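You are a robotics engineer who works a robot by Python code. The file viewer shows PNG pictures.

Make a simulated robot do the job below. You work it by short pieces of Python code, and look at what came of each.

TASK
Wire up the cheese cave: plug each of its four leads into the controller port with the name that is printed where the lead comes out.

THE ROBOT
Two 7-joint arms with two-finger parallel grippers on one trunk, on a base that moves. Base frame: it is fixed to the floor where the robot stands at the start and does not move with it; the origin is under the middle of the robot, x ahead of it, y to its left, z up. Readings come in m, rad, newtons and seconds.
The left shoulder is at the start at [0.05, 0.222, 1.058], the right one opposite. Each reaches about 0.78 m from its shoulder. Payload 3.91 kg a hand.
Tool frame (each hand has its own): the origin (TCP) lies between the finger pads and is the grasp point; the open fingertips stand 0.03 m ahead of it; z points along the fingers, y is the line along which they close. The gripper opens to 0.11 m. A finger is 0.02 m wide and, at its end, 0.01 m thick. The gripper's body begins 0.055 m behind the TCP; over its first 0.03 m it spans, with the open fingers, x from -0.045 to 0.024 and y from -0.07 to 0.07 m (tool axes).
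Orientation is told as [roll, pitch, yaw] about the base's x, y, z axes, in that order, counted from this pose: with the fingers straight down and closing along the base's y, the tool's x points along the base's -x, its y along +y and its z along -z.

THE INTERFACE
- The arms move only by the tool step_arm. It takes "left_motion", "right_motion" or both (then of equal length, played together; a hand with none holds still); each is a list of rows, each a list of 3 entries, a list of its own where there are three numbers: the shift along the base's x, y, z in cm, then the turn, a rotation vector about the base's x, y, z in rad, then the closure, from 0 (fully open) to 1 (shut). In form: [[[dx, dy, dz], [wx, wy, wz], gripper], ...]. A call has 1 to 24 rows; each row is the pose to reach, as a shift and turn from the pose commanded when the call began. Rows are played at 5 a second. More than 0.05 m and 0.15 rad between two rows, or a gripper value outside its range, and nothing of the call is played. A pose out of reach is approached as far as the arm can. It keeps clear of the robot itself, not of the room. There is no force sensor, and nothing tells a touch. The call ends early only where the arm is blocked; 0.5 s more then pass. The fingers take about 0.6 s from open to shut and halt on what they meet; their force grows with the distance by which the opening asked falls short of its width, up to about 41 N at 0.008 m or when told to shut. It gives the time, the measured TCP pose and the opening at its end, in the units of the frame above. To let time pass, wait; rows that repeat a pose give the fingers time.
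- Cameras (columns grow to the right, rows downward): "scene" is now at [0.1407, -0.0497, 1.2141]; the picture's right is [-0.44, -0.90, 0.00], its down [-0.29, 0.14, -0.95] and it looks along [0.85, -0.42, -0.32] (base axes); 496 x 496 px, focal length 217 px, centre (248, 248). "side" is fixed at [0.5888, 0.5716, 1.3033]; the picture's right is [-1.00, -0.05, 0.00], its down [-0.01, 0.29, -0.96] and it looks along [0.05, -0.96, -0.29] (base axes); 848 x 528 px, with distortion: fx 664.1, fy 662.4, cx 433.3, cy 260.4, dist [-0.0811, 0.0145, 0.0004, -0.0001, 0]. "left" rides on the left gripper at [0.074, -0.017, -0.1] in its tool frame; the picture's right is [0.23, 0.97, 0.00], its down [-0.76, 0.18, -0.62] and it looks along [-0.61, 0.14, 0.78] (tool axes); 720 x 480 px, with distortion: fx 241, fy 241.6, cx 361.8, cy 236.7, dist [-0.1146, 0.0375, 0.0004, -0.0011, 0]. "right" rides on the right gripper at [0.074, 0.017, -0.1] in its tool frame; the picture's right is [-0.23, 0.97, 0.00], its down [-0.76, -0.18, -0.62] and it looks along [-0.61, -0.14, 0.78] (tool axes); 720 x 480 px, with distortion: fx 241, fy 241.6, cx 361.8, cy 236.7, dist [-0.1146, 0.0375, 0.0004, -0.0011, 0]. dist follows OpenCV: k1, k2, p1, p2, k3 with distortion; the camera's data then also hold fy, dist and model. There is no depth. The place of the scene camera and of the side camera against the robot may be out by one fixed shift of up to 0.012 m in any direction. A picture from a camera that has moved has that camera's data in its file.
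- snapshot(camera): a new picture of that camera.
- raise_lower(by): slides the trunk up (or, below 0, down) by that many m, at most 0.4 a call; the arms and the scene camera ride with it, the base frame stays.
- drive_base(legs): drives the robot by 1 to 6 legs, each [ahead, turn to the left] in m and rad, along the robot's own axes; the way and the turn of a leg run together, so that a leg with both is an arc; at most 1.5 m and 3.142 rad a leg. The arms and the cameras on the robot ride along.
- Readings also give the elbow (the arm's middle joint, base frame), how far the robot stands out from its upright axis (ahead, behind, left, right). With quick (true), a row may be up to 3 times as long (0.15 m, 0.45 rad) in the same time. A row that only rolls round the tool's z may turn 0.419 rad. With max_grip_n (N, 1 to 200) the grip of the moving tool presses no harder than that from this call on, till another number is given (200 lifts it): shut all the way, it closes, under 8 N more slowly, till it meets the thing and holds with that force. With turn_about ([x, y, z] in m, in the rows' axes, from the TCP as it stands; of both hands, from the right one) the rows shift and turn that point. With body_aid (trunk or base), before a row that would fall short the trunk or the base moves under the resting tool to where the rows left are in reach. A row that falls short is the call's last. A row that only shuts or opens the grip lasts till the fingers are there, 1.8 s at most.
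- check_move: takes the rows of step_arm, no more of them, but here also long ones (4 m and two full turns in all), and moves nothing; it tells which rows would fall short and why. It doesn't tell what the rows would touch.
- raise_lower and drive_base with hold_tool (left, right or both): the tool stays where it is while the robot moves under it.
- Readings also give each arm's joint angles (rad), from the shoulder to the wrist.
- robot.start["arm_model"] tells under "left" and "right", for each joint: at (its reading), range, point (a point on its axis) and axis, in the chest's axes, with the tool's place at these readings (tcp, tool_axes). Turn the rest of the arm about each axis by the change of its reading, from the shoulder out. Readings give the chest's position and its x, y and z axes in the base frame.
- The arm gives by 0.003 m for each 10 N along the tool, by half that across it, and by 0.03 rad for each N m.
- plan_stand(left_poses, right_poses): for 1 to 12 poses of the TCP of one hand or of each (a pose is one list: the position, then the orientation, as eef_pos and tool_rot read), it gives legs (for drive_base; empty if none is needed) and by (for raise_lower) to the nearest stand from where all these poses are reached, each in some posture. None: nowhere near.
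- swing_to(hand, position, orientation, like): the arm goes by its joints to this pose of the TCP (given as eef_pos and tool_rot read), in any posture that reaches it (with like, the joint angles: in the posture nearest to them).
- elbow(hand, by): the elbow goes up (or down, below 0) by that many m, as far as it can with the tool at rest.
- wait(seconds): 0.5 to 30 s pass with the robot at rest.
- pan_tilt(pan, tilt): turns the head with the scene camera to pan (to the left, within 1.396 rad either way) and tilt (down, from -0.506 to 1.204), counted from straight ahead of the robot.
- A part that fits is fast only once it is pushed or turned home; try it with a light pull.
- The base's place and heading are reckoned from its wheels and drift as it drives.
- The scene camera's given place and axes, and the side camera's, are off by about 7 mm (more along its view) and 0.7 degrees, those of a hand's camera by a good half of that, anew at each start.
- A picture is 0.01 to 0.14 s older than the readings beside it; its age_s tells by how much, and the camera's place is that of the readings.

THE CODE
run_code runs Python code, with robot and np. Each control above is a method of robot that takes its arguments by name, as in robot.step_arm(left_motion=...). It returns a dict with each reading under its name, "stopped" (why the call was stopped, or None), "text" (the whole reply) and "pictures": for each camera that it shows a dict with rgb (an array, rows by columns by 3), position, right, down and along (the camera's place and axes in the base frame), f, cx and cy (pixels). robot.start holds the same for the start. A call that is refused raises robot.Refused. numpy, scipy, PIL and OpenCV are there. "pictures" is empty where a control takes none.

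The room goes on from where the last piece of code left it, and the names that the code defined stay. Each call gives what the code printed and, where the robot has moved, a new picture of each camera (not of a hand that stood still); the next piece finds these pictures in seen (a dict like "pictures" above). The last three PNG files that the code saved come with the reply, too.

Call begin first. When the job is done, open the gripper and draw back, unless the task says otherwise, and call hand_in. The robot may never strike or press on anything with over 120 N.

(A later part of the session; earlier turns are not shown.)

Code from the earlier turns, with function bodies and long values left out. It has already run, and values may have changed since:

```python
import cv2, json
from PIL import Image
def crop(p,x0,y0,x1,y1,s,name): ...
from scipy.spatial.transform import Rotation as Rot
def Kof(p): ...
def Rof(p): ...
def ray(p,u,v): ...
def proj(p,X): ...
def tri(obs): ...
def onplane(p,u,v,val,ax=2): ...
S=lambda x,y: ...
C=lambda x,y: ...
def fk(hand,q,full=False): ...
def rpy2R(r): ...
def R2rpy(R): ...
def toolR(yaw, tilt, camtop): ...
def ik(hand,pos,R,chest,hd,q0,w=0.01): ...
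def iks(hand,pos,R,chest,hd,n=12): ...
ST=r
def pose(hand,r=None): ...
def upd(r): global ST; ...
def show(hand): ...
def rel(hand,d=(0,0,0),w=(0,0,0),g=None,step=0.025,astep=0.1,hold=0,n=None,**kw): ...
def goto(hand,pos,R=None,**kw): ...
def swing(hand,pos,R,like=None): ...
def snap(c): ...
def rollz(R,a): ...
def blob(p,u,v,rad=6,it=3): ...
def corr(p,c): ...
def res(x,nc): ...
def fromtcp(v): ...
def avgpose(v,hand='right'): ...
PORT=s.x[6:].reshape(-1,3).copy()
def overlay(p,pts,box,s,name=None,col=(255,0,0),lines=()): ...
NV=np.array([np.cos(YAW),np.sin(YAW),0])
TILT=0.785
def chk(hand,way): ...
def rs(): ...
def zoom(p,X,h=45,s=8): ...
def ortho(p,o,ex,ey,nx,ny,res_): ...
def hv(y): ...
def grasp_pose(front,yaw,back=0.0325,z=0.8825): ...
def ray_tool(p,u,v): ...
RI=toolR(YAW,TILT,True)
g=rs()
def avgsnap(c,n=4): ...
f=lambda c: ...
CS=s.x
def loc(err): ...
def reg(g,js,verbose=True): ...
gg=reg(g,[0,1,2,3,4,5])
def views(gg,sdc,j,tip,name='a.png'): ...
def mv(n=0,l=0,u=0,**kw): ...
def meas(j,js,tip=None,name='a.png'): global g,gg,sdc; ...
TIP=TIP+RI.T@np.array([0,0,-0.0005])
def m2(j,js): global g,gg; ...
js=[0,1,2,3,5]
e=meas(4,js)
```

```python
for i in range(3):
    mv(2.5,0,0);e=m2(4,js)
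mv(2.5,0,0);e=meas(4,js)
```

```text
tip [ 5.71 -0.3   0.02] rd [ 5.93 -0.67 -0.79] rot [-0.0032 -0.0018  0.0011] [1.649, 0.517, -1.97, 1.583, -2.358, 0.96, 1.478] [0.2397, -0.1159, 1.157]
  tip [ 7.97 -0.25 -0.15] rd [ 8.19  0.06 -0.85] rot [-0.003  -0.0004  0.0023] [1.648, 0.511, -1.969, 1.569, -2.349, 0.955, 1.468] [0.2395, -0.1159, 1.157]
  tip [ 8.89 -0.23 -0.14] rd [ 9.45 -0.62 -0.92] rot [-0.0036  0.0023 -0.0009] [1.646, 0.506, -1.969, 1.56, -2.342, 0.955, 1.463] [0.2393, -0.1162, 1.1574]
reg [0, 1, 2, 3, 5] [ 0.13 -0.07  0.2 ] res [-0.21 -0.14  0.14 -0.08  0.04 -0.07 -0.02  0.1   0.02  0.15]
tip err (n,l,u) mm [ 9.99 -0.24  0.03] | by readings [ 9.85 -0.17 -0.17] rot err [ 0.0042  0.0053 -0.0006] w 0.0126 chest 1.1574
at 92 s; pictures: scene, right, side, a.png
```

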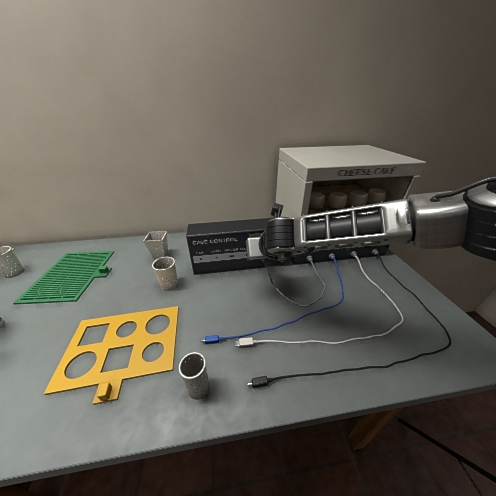

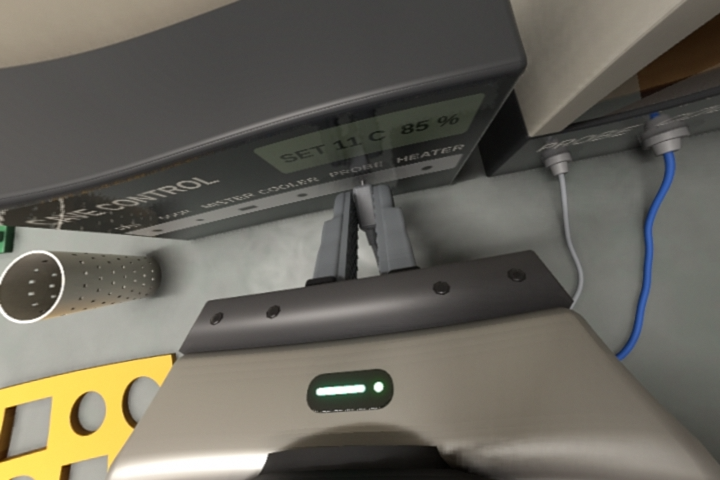

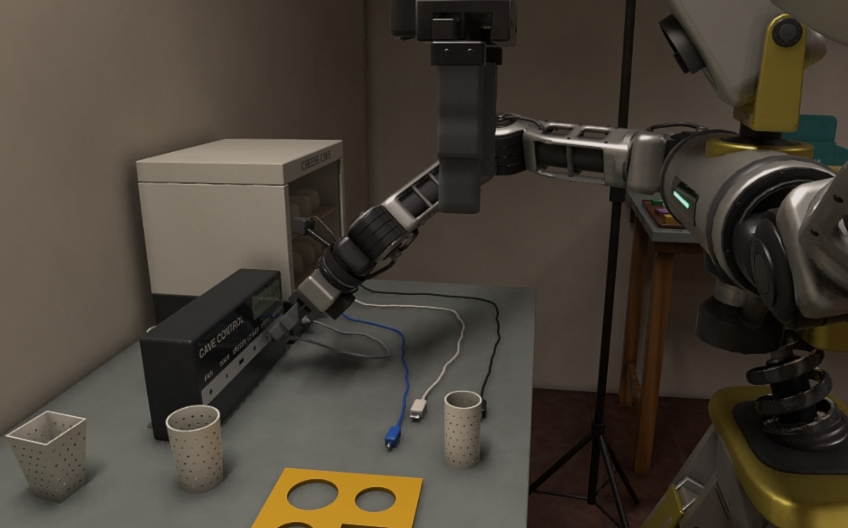

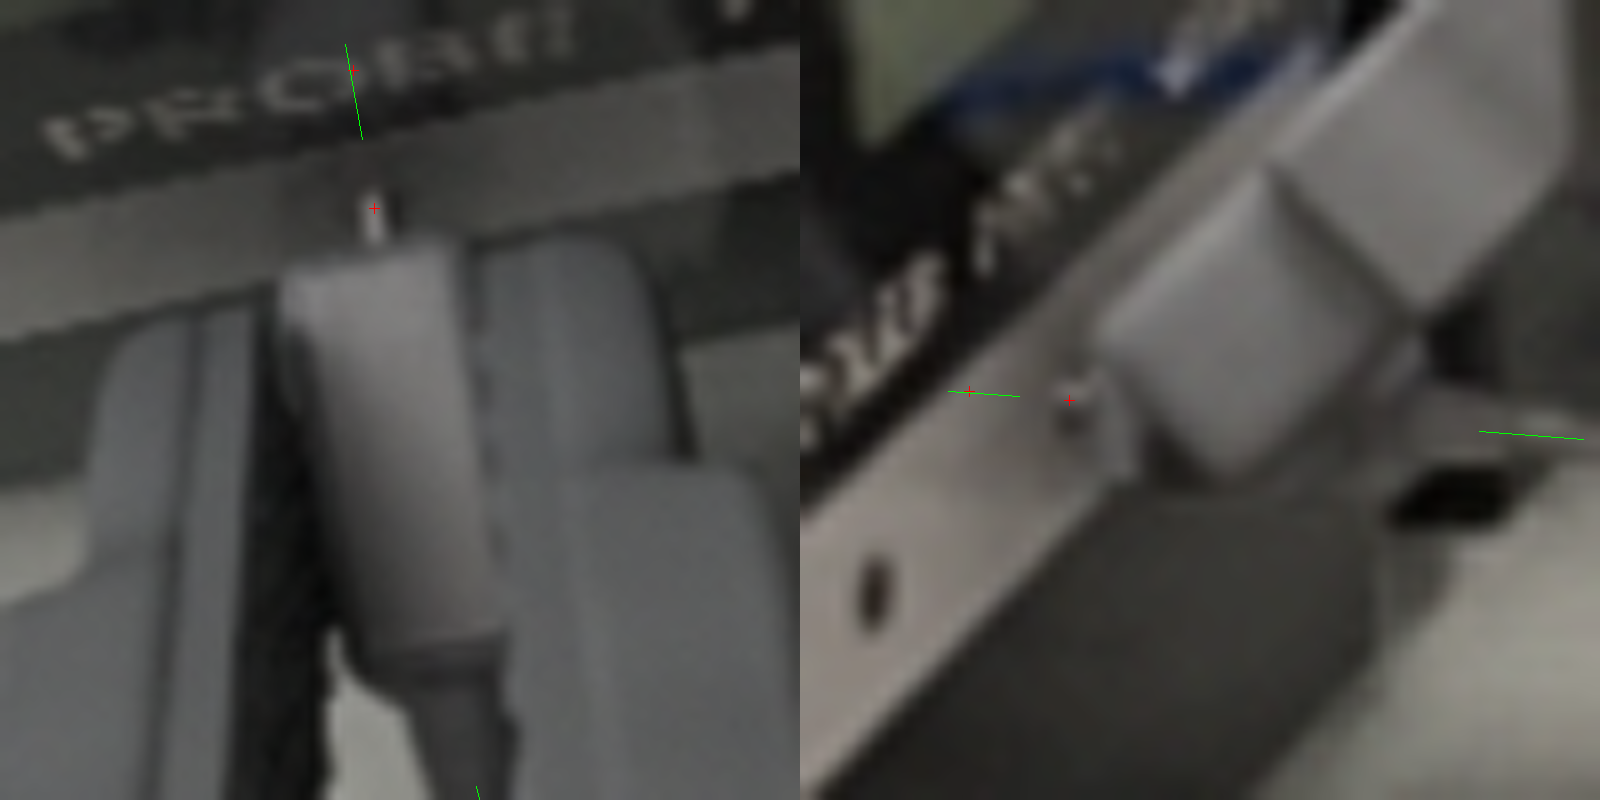

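```python
for i in range(2):
    mv(2,0,0);e=m2(4,js)
mv(2,0,0);e=meas(4,js)
```

```text
tip [13.48 -0.26 -0.19] rd [14.61 -0.58 -0.72] rot [ 0.0037  0.0044 -0.0006] [1.665, 0.494, -1.991, 1.539, -2.318, 0.929, 1.463] [0.2379, -0.1152, 1.1567]
  tip [14.16 -0.31 -0.07] rd [14.6  -0.49 -0.3 ] rot [ 0.0051  0.0051 -0.0002] [1.663, 0.494, -1.99, 1.532, -2.313, 0.923, 1.456] [0.2377, -0.1152, 1.1567]
reg [0, 1, 2, 3, 5] [-0.74  0.5  -0.05] res [-0.13 -0.08  0.1  -0.09  0.02 -0.09 -0.06  0.09  0.04  0.18]
tip err (n,l,u) mm [14.19 -0.3  -0.11] | by readings [14.94 -0.8  -0.06] rot err [0.0054 0.0086 0.0003] w 0.0126 chest 1.1559
at 95 s; pictures: scene, right, side, a.png
```

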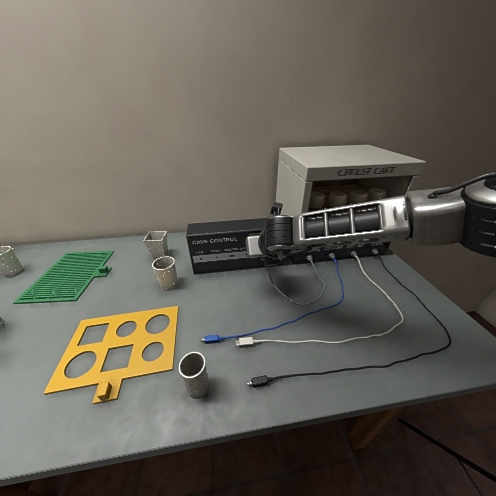

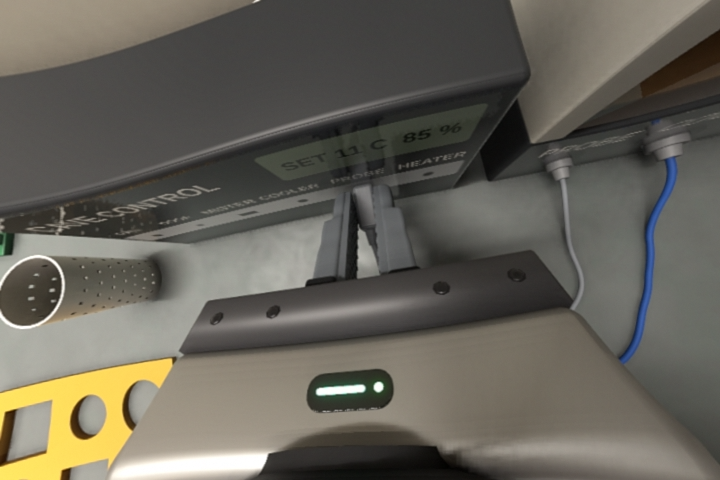

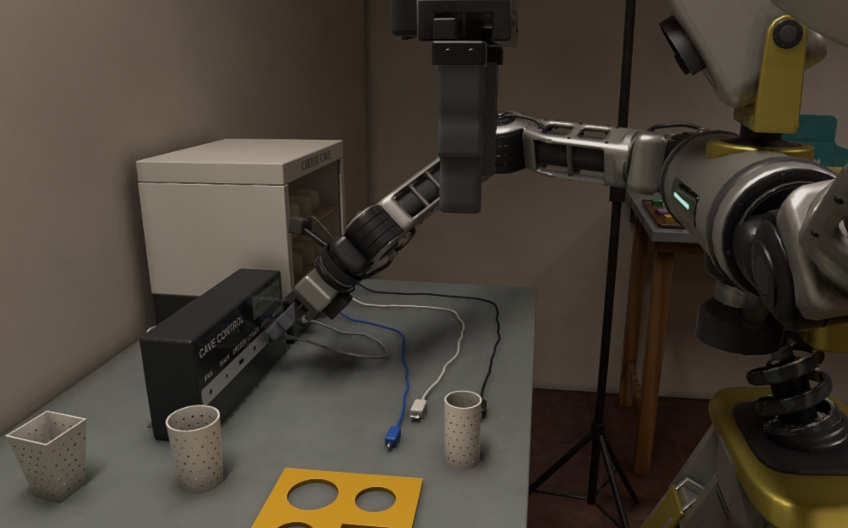

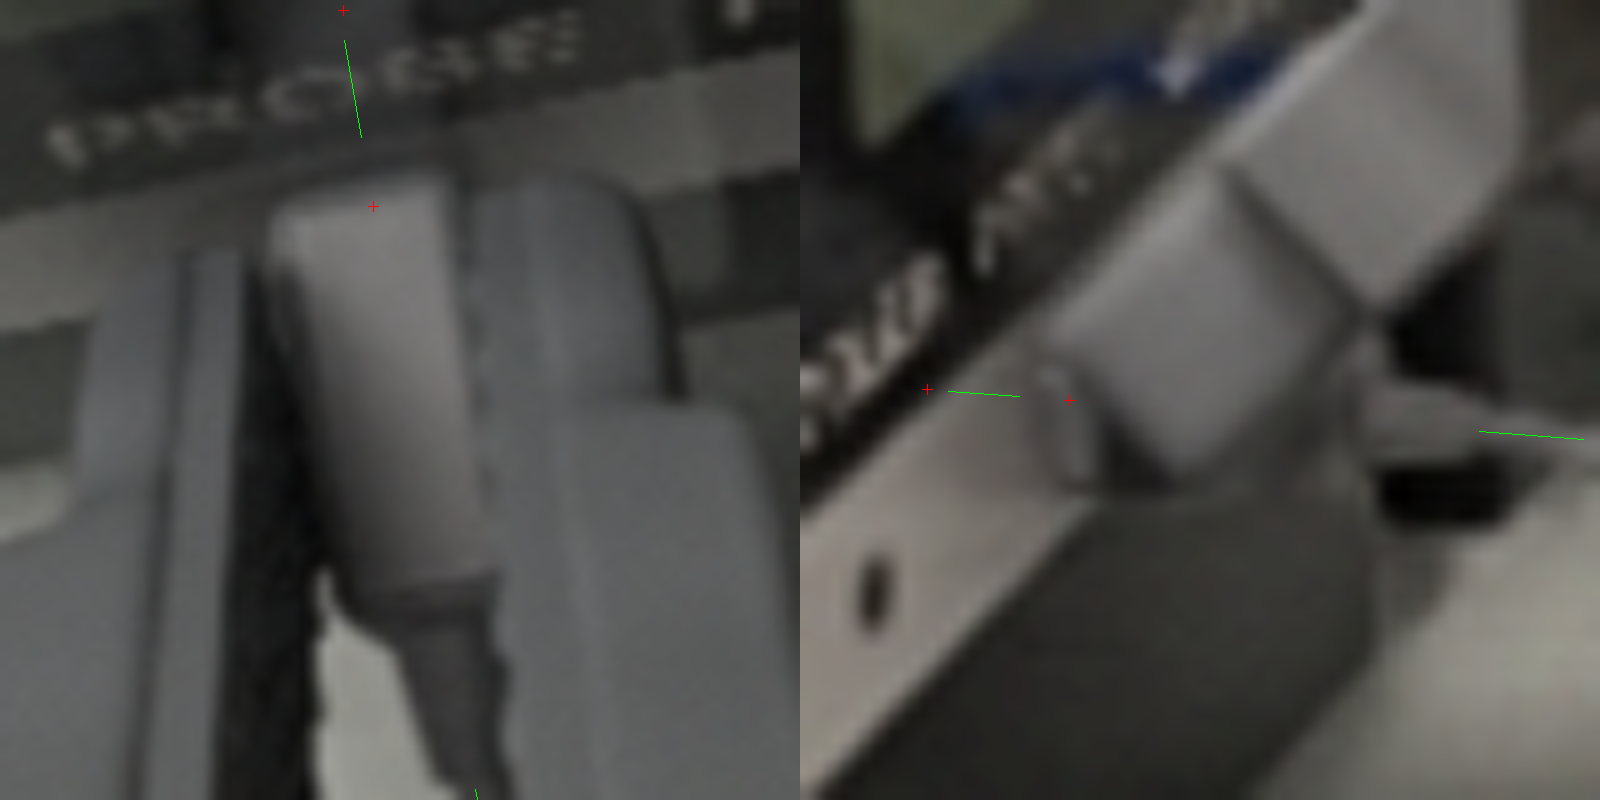

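```python
mv(-3,0,0);m2(4,js)
mv(-2.5,0,0);m2(4,js)
mv(-1.5,0,0);m2(4,js)
mv(-1.0,0,0);m2(4,js)
```

```text
tip [14.1  -0.33 -0.  ] rd [15.43 -0.91 -0.1 ] rot [ 0.0044  0.0043 -0.0013] [1.662, 0.496, -1.988, 1.536, -2.316, 0.925, 1.457] [0.2396, -0.1163, 1.1565]
  tip [14.27 -0.3  -0.  ] rd [15.26 -1.14 -0.1 ] rot [ 0.0037 -0.0014  0.0011] [1.662, 0.497, -1.988, 1.541, -2.328, 0.929, 1.466] [0.2389, -0.1166, 1.1561]
  tip [14.19 -0.3  -0.03] rd [15.14 -0.56  0.04] rot [ 0.0063 -0.0056  0.0023] [1.66, 0.503, -1.988, 1.548, -2.339, 0.927, 1.471] [0.2394, -0.1165, 1.1561]
  tip [14.14 -0.28  0.07] rd [14.74 -0.79 -0.89] rot [ 0.0052 -0.0087  0.0016] [1.658, 0.503, -1.986, 1.55, -2.344, 0.927, 1.475] [0.2392, -0.1165, 1.1561]
at 99 s; pictures: scene, side
```

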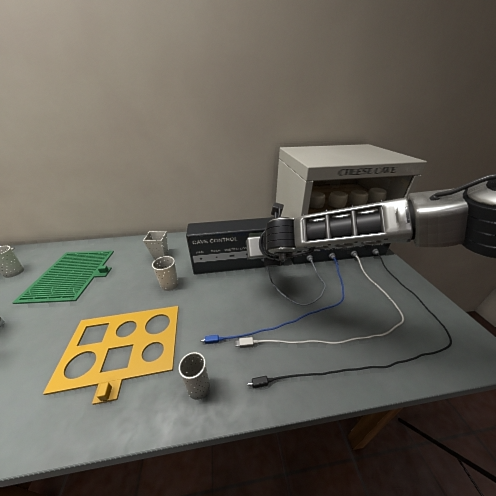

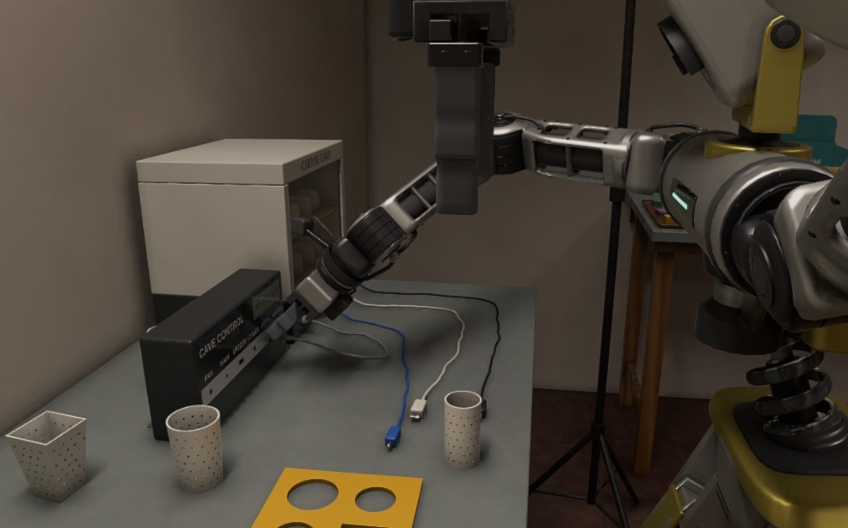

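```python
mv(3,0,0);m2(4,js)
rel('right',g=0.88,hold=1);rel('right',g=0.74,hold=2);show('right')
mv(-12,0,22,step=0.008);mv(-25,0,25,step=0.015);show('right')
g=rs();gg=reg(g,js);sdc=corr(avgsnap('side',4),CS)
views(gg,sdc,4,TIP)
```

```text
tip [14.3  -0.26 -0.24] rd [14.54  0.05 -1.38] rot [ 0.0051 -0.0005  0.0014] [1.66, 0.497, -1.986, 1.541, -2.33, 0.929, 1.464] [0.2398, -0.1164, 1.1565]
right [ 0.839  -0.3112  0.9368] rpy [-0.005  0.788  3.02 ] w 0.0286 q [ 1.66  0.5  -1.98  1.53 -2.33  0.93  1.46] el [0.5249, -0.4957, 1.1717] chest z 1.1571
right [ 0.802  -0.3066  0.9827] rpy [-0.003  0.789  3.02 ] w 0.0286 q [ 1.75  0.58 -1.96  1.75 -2.3   1.05  1.49] el [0.5076, -0.513, 1.1999] chest z 1.161
reg [0, 1, 2, 3, 5] [-0.86 -0.85 -0.03] res [ 0.03  0.06  0.03  0.13 -0.03 -0.   -0.02 -0.03  0.08 -0.09]
at 106 s; pictures: scene, right, side, a.png
```

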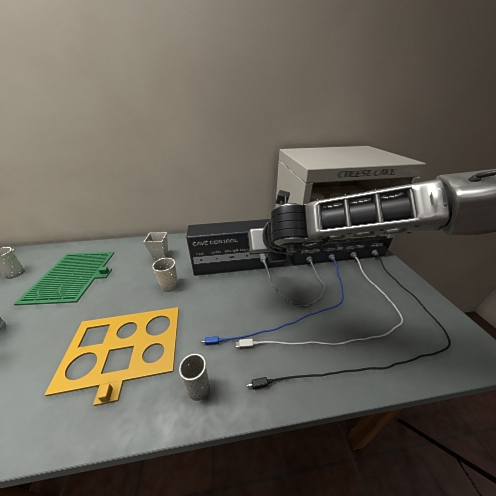

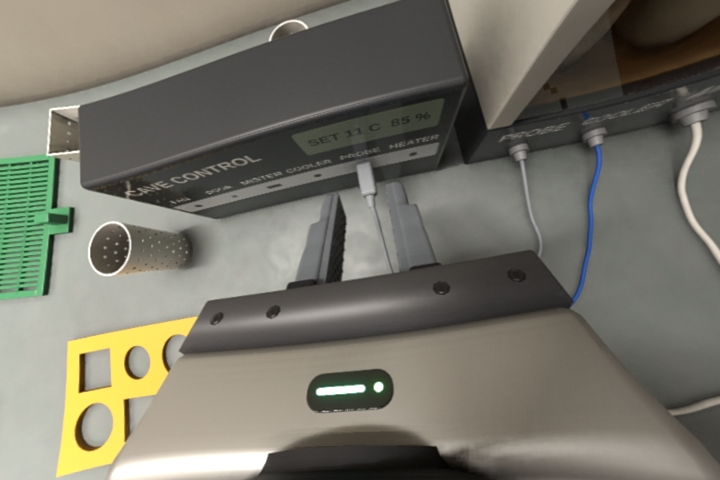

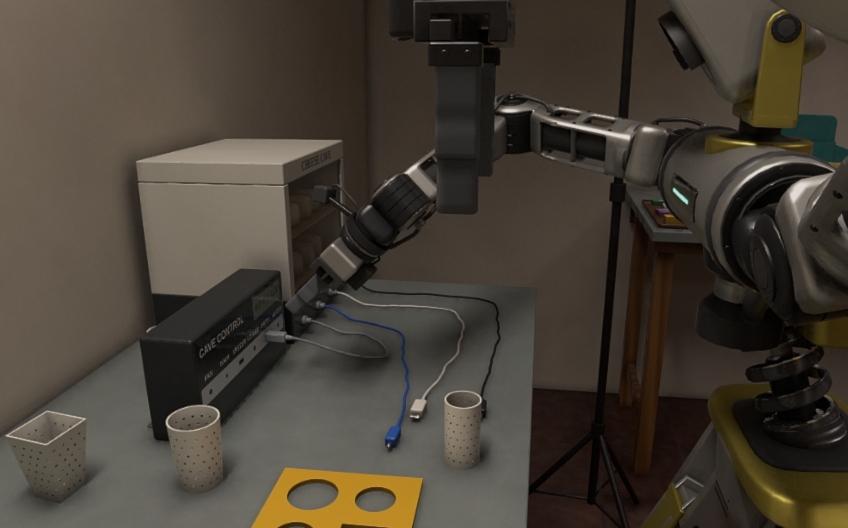

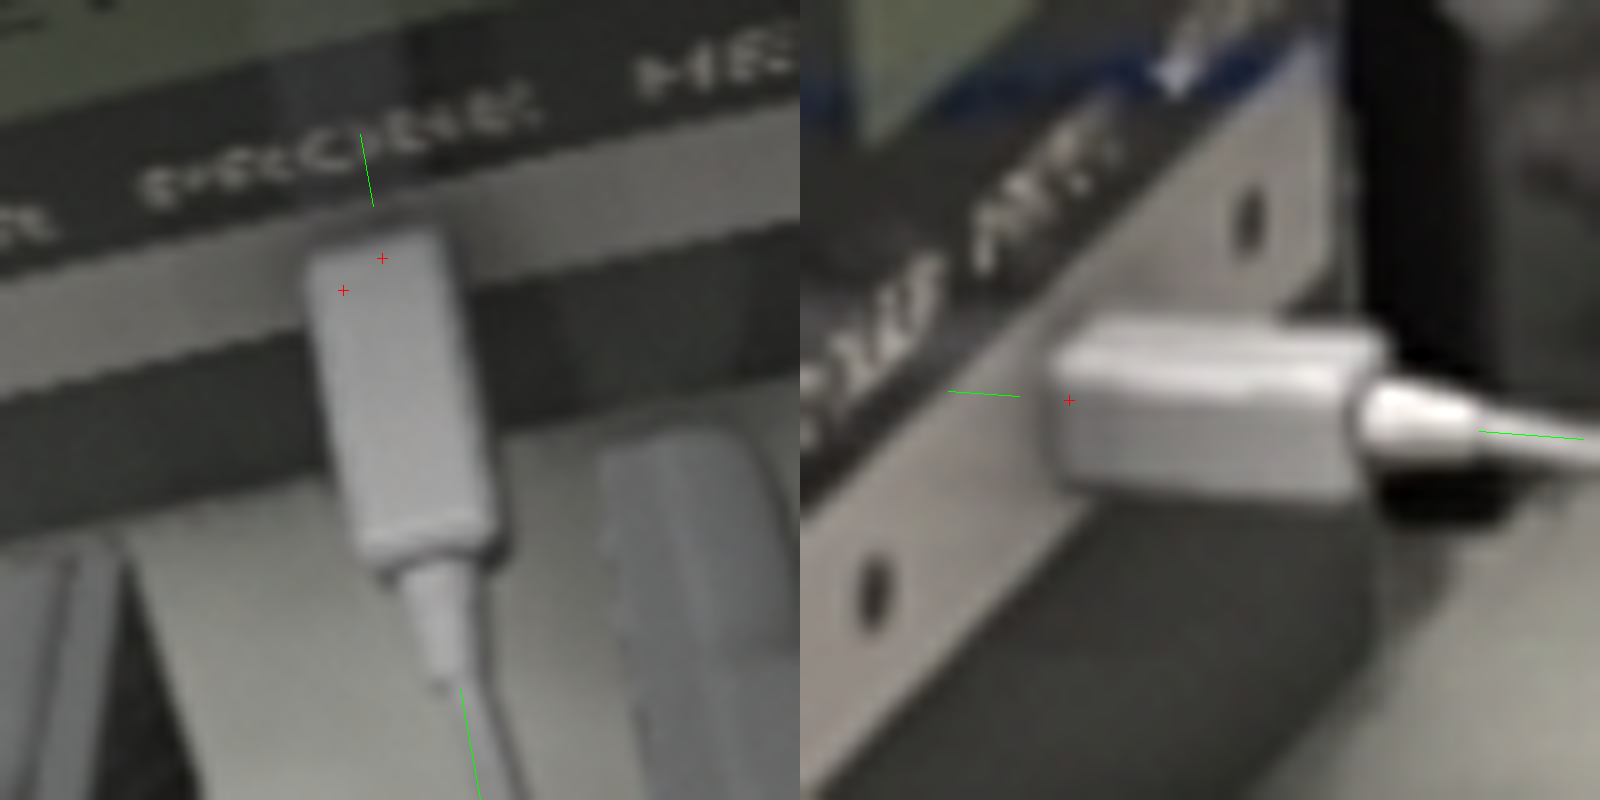

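```python
goto('right',[0.73,-0.24,0.99],toolR(0.7,TILT,True),g=0.6);show('right')
goto('right',[0.70,-0.19,0.93],toolR(1.45,TILT,True));show('right')
B=[rs()]
goto('right',[0.665,-0.185,0.915],toolR(1.45,TILT,True));show('right')
B.append(rs())
Z=[zoom(g_,[0.67,-0.135,0.86],50,7) for g_ in B]
Image.fromarray(np.hstack([z[0] for z in Z])).save('a.png')
```

```text
right [ 0.7321 -0.2397  0.9913] rpy [ 0.002  0.787 -2.437] w 0.0438 q [ 1.87  0.73 -2.07  1.94 -1.95  0.51  0.68] el [0.475, -0.5488, 1.2235] chest z 1.1623
pos err [-0.0013  0.0024 -0.0016]
right [ 0.6987 -0.1876  0.9284] rpy [ 0.     0.786 -1.693] w 0.0438 q [ 1.5   0.65 -1.79  1.65 -1.06  0.69 -0.87] el [0.4968, -0.5286, 1.1381] chest z 1.1623
right [ 0.6656 -0.1876  0.9162] rpy [ 0.001  0.782 -1.695] w 0.0438 q [ 1.54  0.7  -1.89  1.79 -1.11  0.59 -0.8 ] el [0.4886, -0.5395, 1.1437] chest z 1.1562
zoom origin 278 141 scale 7
zoom origin 310 125 scale 7
at 112 s; pictures: scene, right, side, a.png
```

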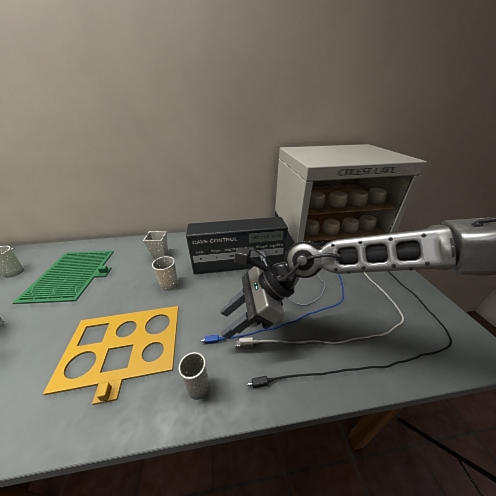

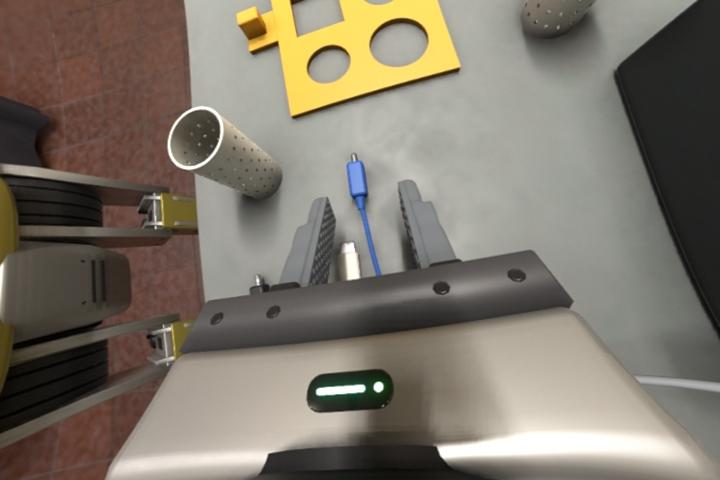

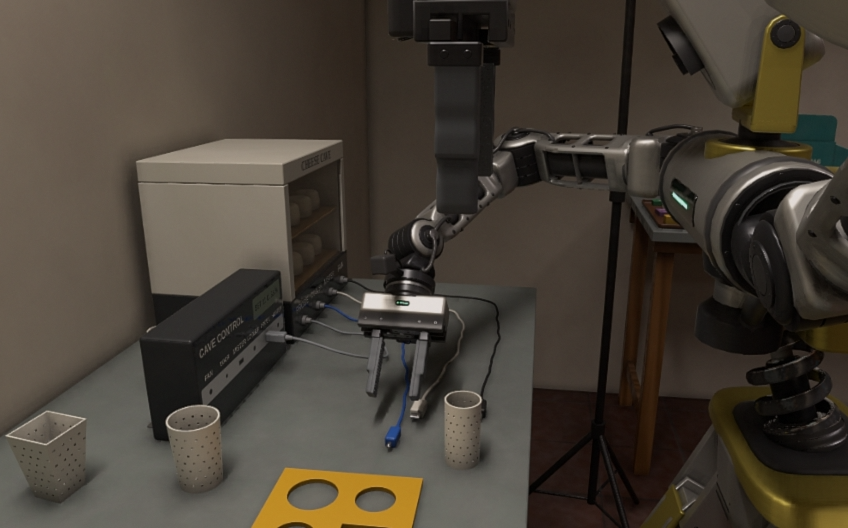

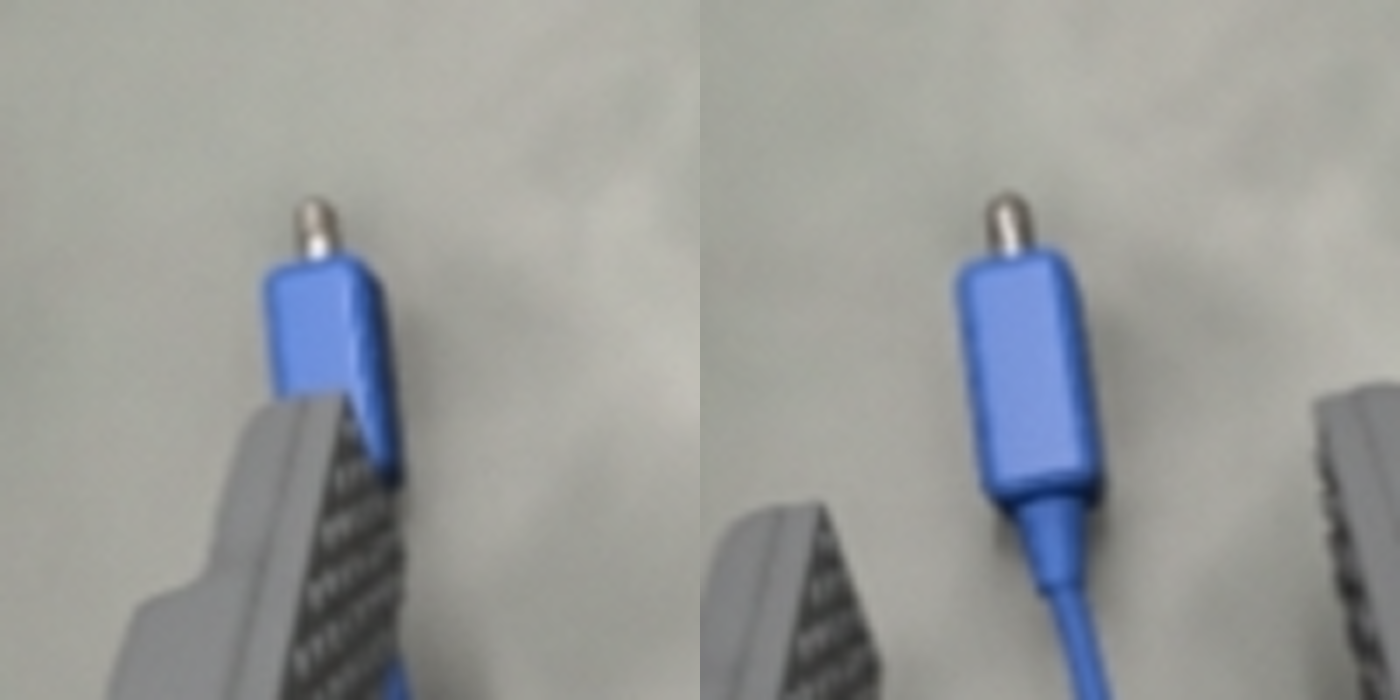

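```python
a,b=Z[0][1],Z[1][1]
print('tip',*tri([a(315,196),b(1007-700,191)]))
def top(p,c,yaw,z,name=None):
    h=hv(yaw);l=hv(yaw+np.pi/2)
    im=ortho(p,[c[0],c[1],z],-l,-h,500,800,0.0001).copy()
    im[::3,250]=(255,0,0);im[400,::3]=(255,0,0)
    for k in range(-8,9): im[min(799,400+50*k),244:257]=(255,255,0)
    return im
tipb=onplane(*b(1007-700,191),0.859);rel_=onplane(*b(1060-700,590),0.859);print(tipb,rel_)
yb=np.arctan2(*(tipb-rel_)[[1,0]]);print(yb)
fb=onplane(*b(1012-700,256),0.865);print('front',fb,'back',onplane(*b(1040-700,484),0.865))
Image.fromarray(np.hstack([top(B[1],fb-hv(yb)*0.015,yb,z) for z in (0.859,0.865)]+[top(B[0],fb-hv(yb)*0.015,yb,0.865)])).save('a.png')
```

```text
tip [ 0.6704 -0.1136  0.8598] [0.0001, 0.0001]
[ 0.6704 -0.1133  0.859 ] [ 0.6624 -0.1621  0.859 ]
1.408797152078081
front [ 0.669  -0.1242  0.865 ] back [ 0.6643 -0.1513  0.865 ]
at 112 s; pictures: a.png
```

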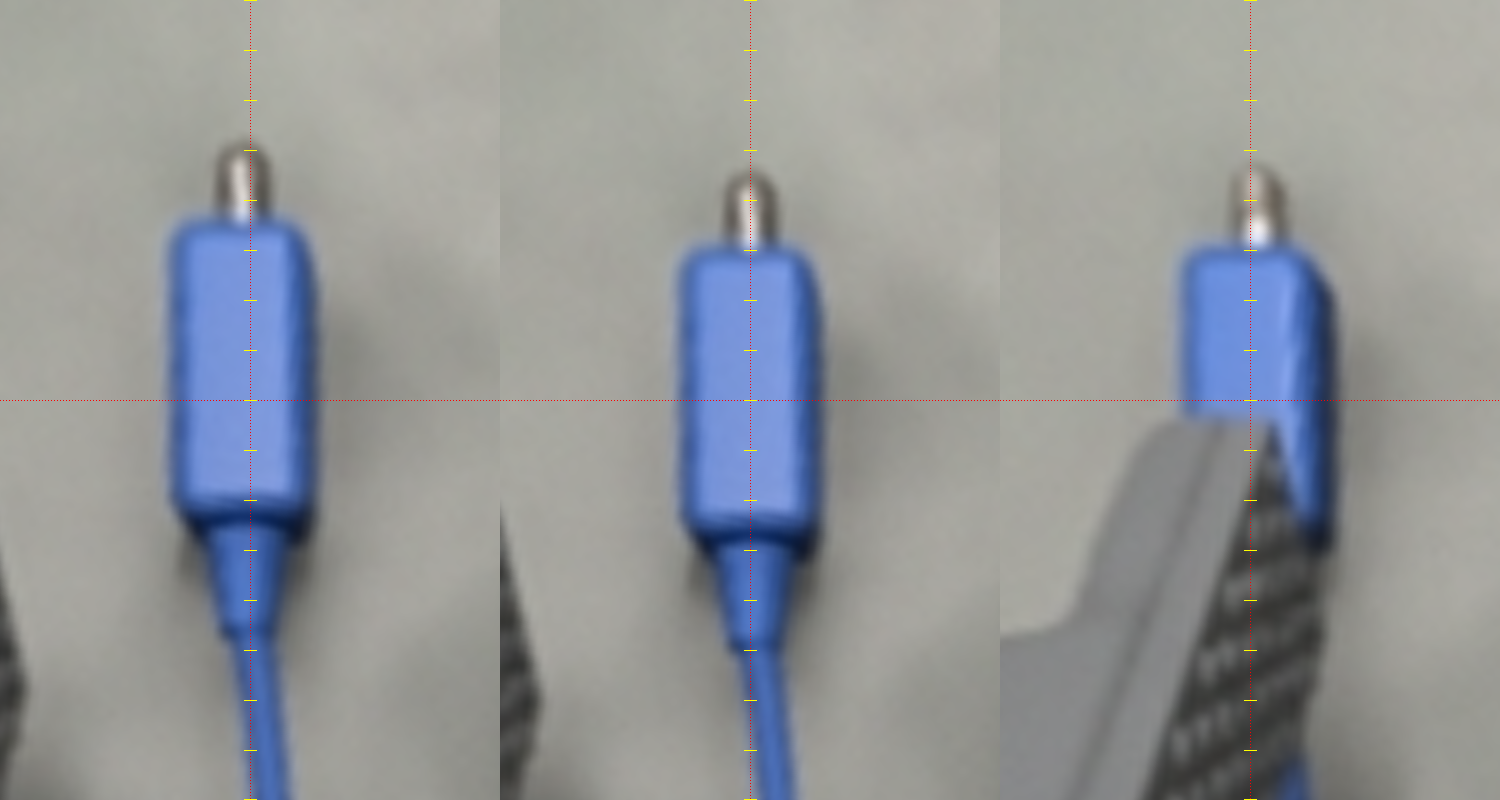

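```python
TIPgrey=TIP.copy();print(TIPgrey,RI@TIPgrey)
gp,gR=grasp_pose((0.6688,-0.124),1.41)
goto('right',gp+[0,0,0.018],gR,g=0.70);upd(robot.wait(seconds=0.5));show('right')
goto('right',gp+[0,0,0.002],gR,step=0.008);show('right')
g=rs();B.append(g);print(g['tcp'],gp)
Z=[zoom(g,[0.667,-0.135,0.86],70,6)]
sd=snap('side');z2=zoom(sd,[0.667,-0.135,0.87],70,6)
Image.fromarray(np.hstack([Z[0][0],z2[0]])).save('a.png')
```

```text
[0.0149 0.0002 0.0503] [ 0.0457 -0.0056 -0.0251]
right [ 0.6628 -0.1564  0.899 ] rpy [-0.001  0.783 -1.728] w 0.0324 q [ 1.55  0.6  -1.95  1.79 -1.2   0.48 -0.65] el [0.507, -0.5211, 1.1423] chest z 1.1565
right [ 0.6634 -0.1552  0.8846] rpy [-0.001  0.783 -1.728] w 0.0324 q [ 1.51  0.59 -1.96  1.76 -1.21  0.46 -0.67] el [0.5072, -0.5162, 1.1339] chest z 1.1565
[ 0.6632 -0.1563  0.8848] [ 0.6636 -0.1561  0.8825]
zoom origin 296 131 scale 6
zoom origin 327 362 scale 6
at 115 s; pictures: scene, right, side, a.png
```

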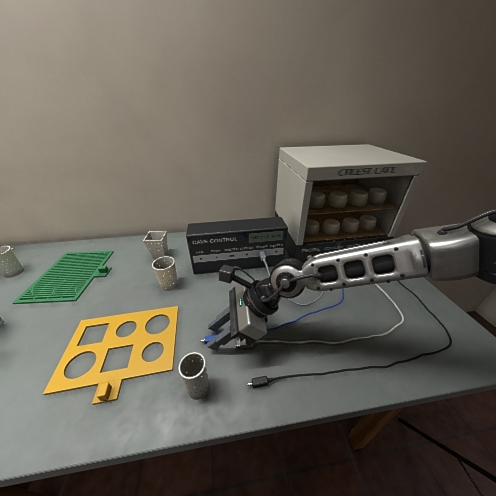

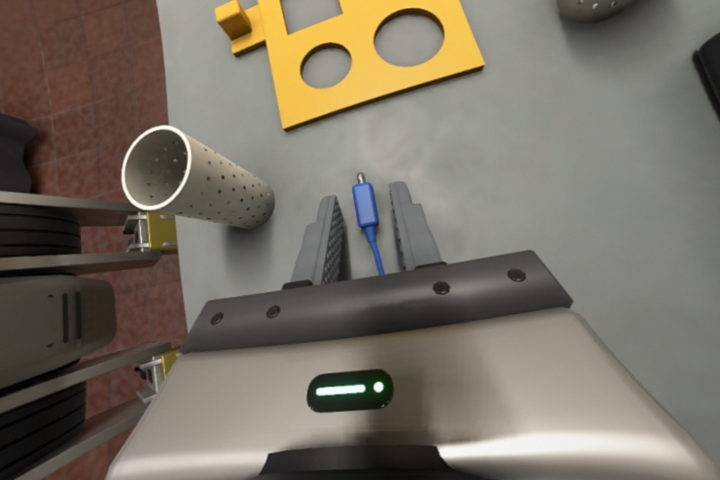

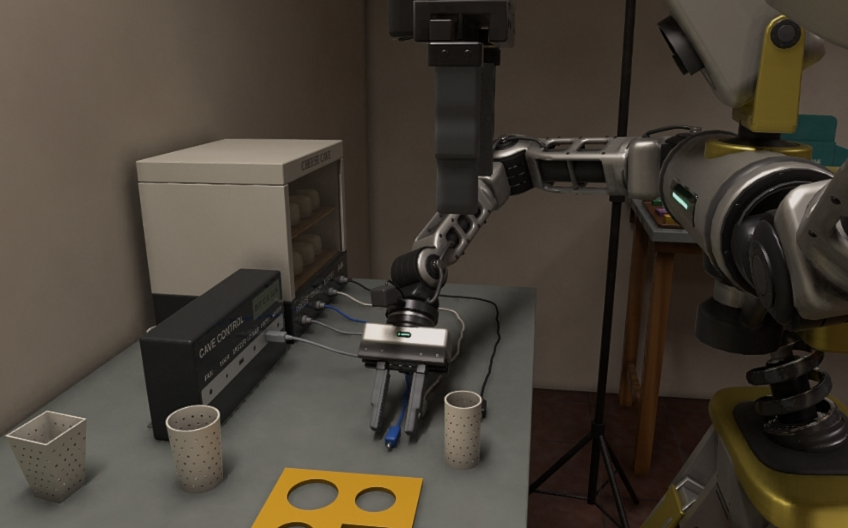

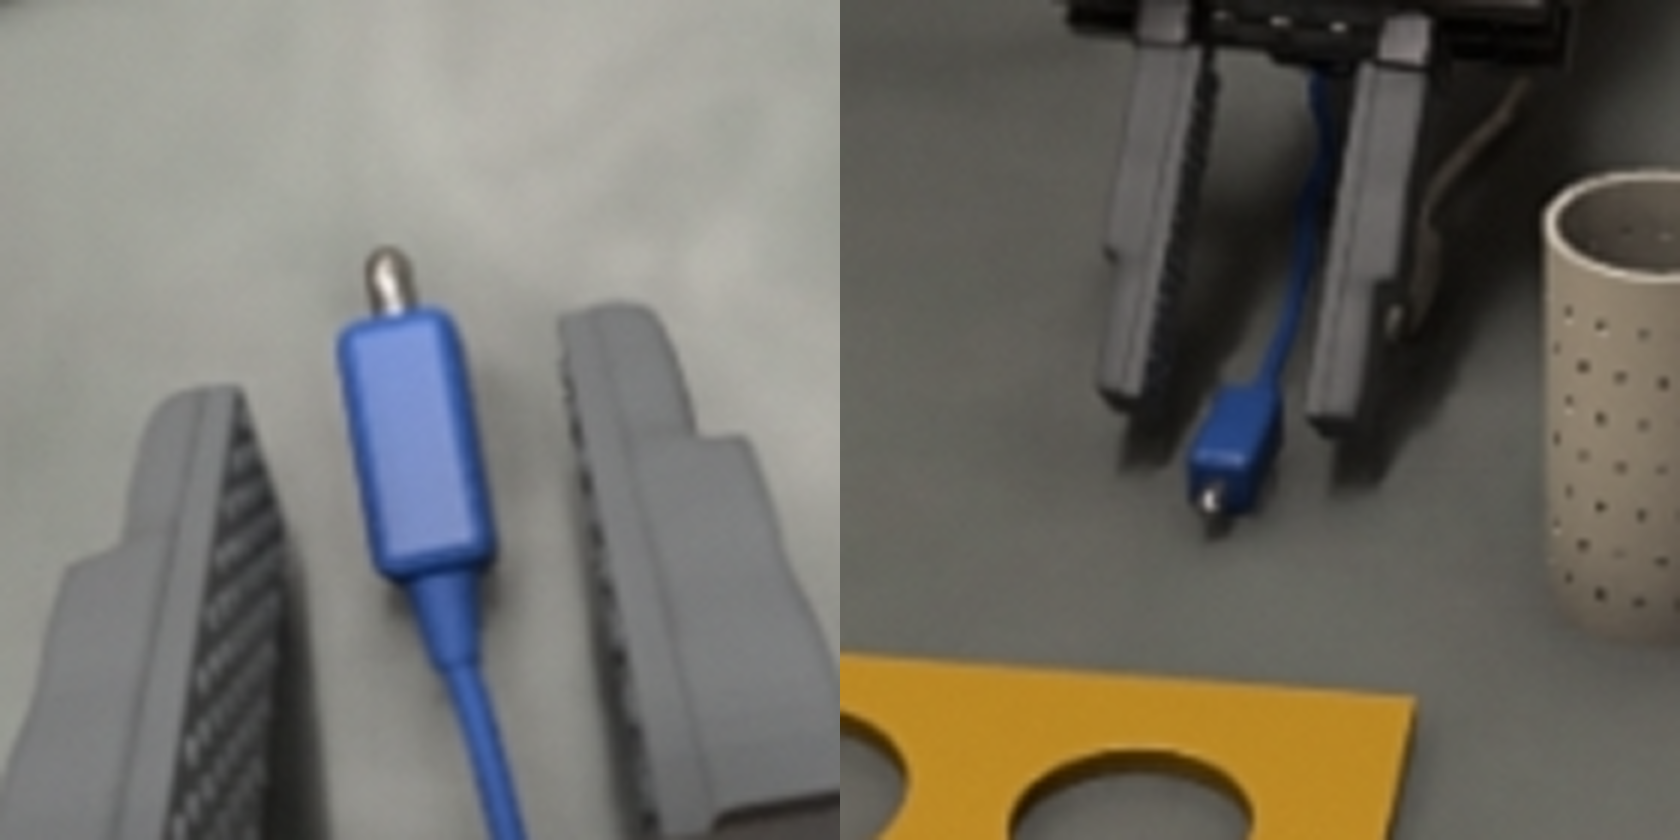

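```python
rel('right',[0,0,-0.0025]);show('right')
for g_ in (0.78,0.85): rel('right',g=g_,hold=1)
rel('right',g=1.0,hold=3);show('right')
g1=rs();print(g1['tcp'])
rel('right',[0,0,0.03],step=0.01);show('right')
g2=rs()
def cr(p,s=8): return cv2.resize(p['rgb'][155:255,316:416],None,fx=s,fy=s,interpolation=cv2.INTER_CUBIC)
Image.fromarray(np.hstack([cr(g1),cr(g2)])).save('a.png')
```

```text
right [ 0.6638 -0.1544  0.8831] rpy [-0.001  0.783 -1.728] w 0.0324 q [ 1.51  0.58 -1.96  1.76 -1.21  0.46 -0.67] el [0.5084, -0.5152, 1.1321] chest z 1.1565
right [ 0.6643 -0.1549  0.883 ] rpy [ 0.     0.784 -1.738] w 0.0126 q [ 1.51  0.58 -1.96  1.76 -1.22  0.45 -0.65] el [0.5107, -0.5172, 1.1309] chest z 1.1565
[ 0.6637 -0.1554  0.8829]
right [ 0.6634 -0.1552  0.9131] rpy [ 0.     0.784 -1.738] w 0.0126 q [ 1.58  0.6  -1.94  1.81 -1.21  0.49 -0.61] el [0.5065, -0.5224, 1.1516] chest z 1.1565
at 120 s; pictures: scene, right, side, a.png
```

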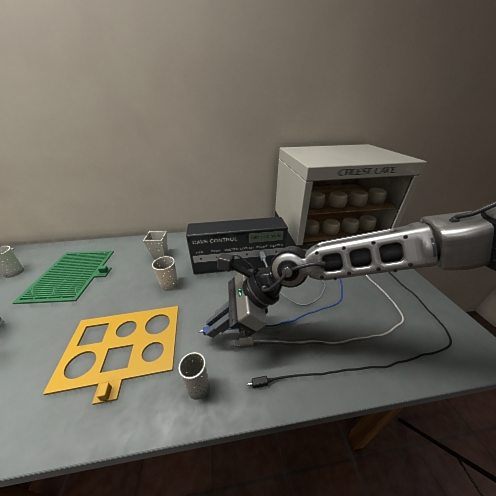

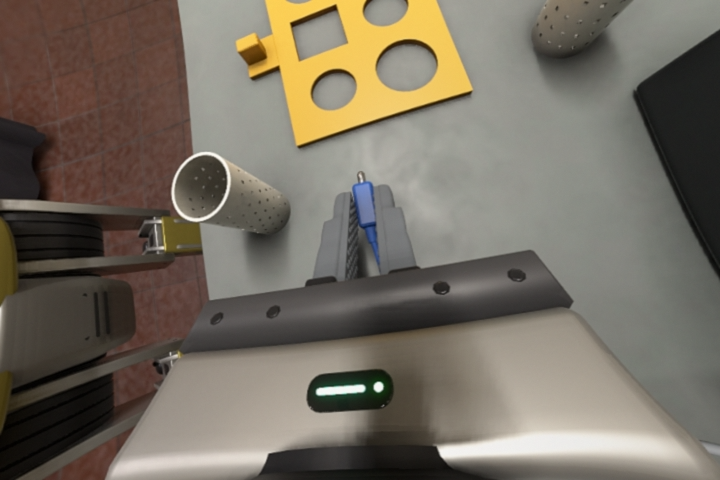

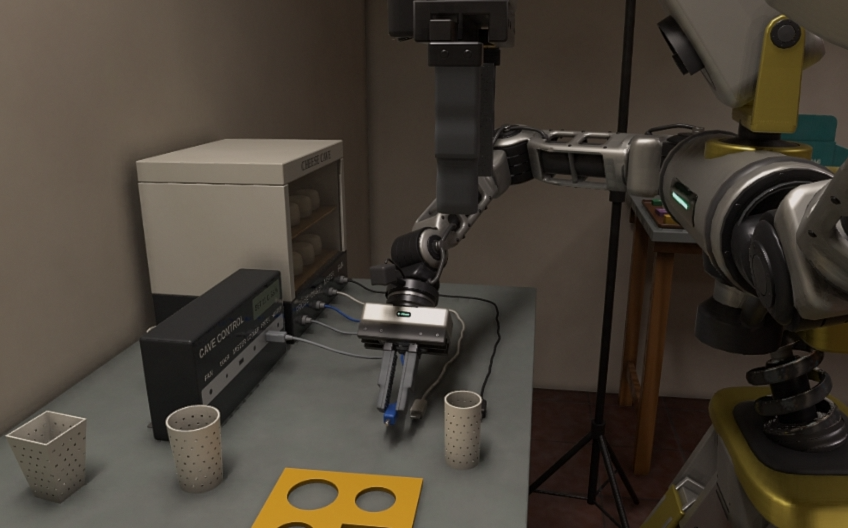

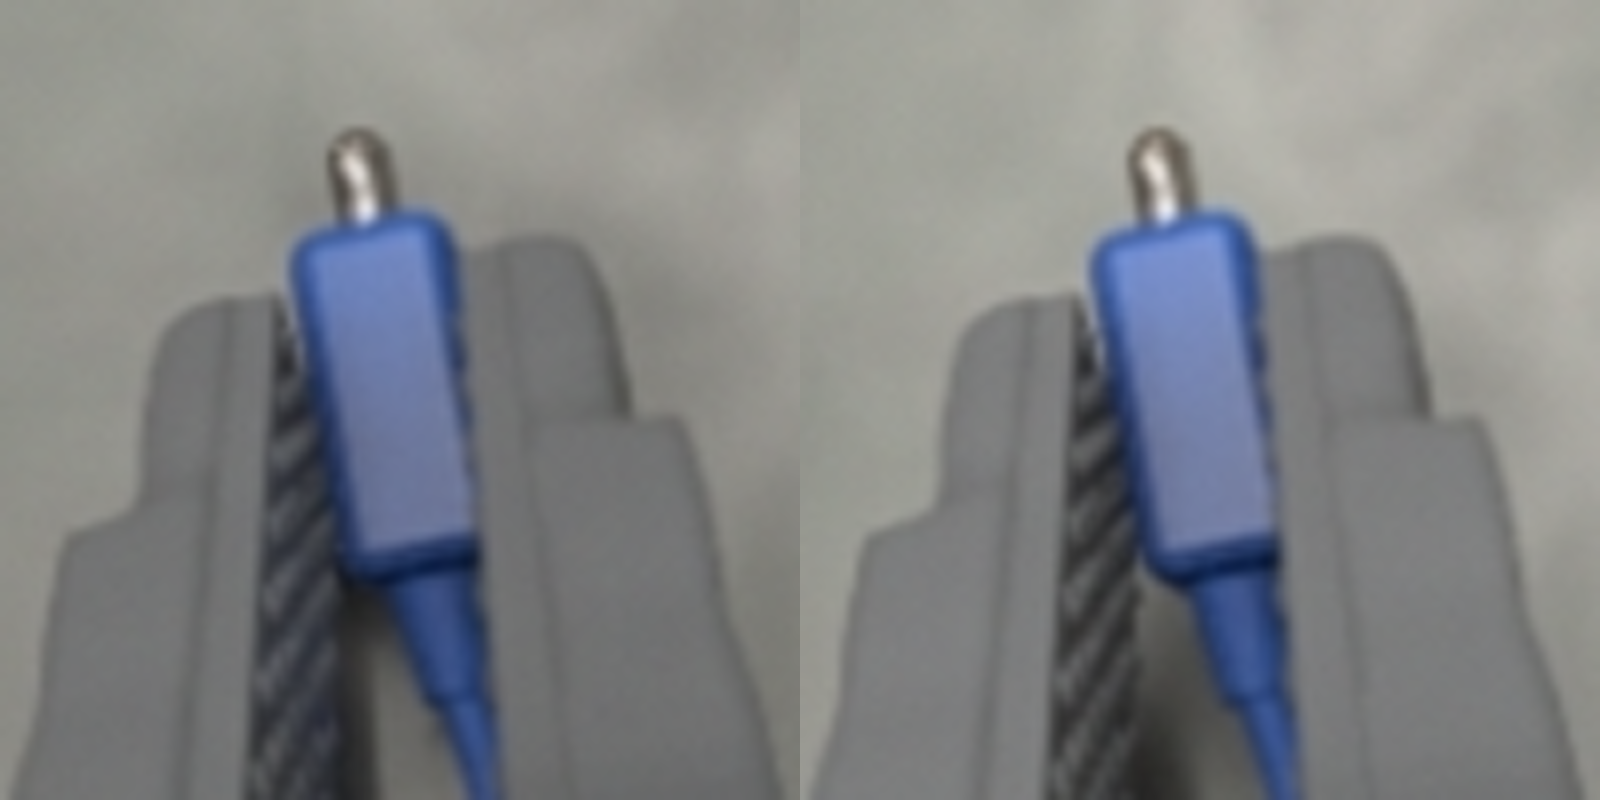

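```python
def settip(g1,a,b,z=0.8574):
    w=onplane(g1,316+(a+.5)/8-.5,155+(b+.5)/8-.5,z);T=g1['R'].T@(w-g1['tcp']);print('tip world',w,'TIP',T,loc(RI@T));return T
TIP=settip(g1,357,129)
j=3;js=[0,1,2,5]
goto('right',[0.70,-0.19,0.95],toolR(1.0,TILT,True),step=0.015,astep=0.07);show('right')
goto('right',[0.735,-0.225,0.955],toolR(0.4,TILT,True),step=0.015,astep=0.07);show('right')
goto('right',PORT[j]-NV*0.045-RI@TIP+[0,0,0.003],RI,step=0.015,astep=0.07);show('right')
upd(robot.wait(seconds=0.5))
goto('right',PORT[j]-NV*0.02-RI@TIP,RI,step=0.008);show('right')
e=meas(j,[0,1,2,3,5])
```

```text
tip world [ 0.6709 -0.1121  0.8574] TIP [ 0.0131 -0.      0.0491] [ 43.973    0.023  -25.4754]
right [ 0.6988 -0.1924  0.9505] rpy [-0.003  0.788 -2.137] w 0.0126 q [ 1.87  0.61 -2.2   1.92 -1.72  0.29  0.31] el [0.4979, -0.5278, 1.2181] chest z 1.1563
right [ 0.7364 -0.2226  0.9544] rpy [-0.003  0.79  -2.742] w 0.0129 q [ 1.66  0.63 -1.92  1.97 -2.4   0.84  1.24] el [0.5017, -0.5255, 1.1726] chest z 1.1592
right [ 0.784  -0.2605  0.9398] rpy [0.008 0.782 3.024] w 0.0129 q [ 1.6   0.48 -1.87  1.76 -2.42  1.18  1.59] el [0.526, -0.4885, 1.1565] chest z 1.1543
right [ 0.8118 -0.2631  0.935 ] rpy [-0.006  0.78   3.025] w 0.0129 q [ 1.59  0.45 -1.88  1.63 -2.4   1.09  1.52] el [0.5322, -0.483, 1.1554] chest z 1.1568
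reg [0, 1, 2, 3, 5] [0.08 0.01 0.17] res [ 0.   -0.18 -0.05 -0.09 -0.02 -0.02 -0.03  0.06  0.07  0.19]
tip err (n,l,u) mm [-19.02   0.28  -1.26] | by readings [-19.1    0.27  -1.43] rot err [0.0034 0.001  0.0054] w 0.0129 chest 1.1568
at 128 s; pictures: scene, right, side, a.png
```

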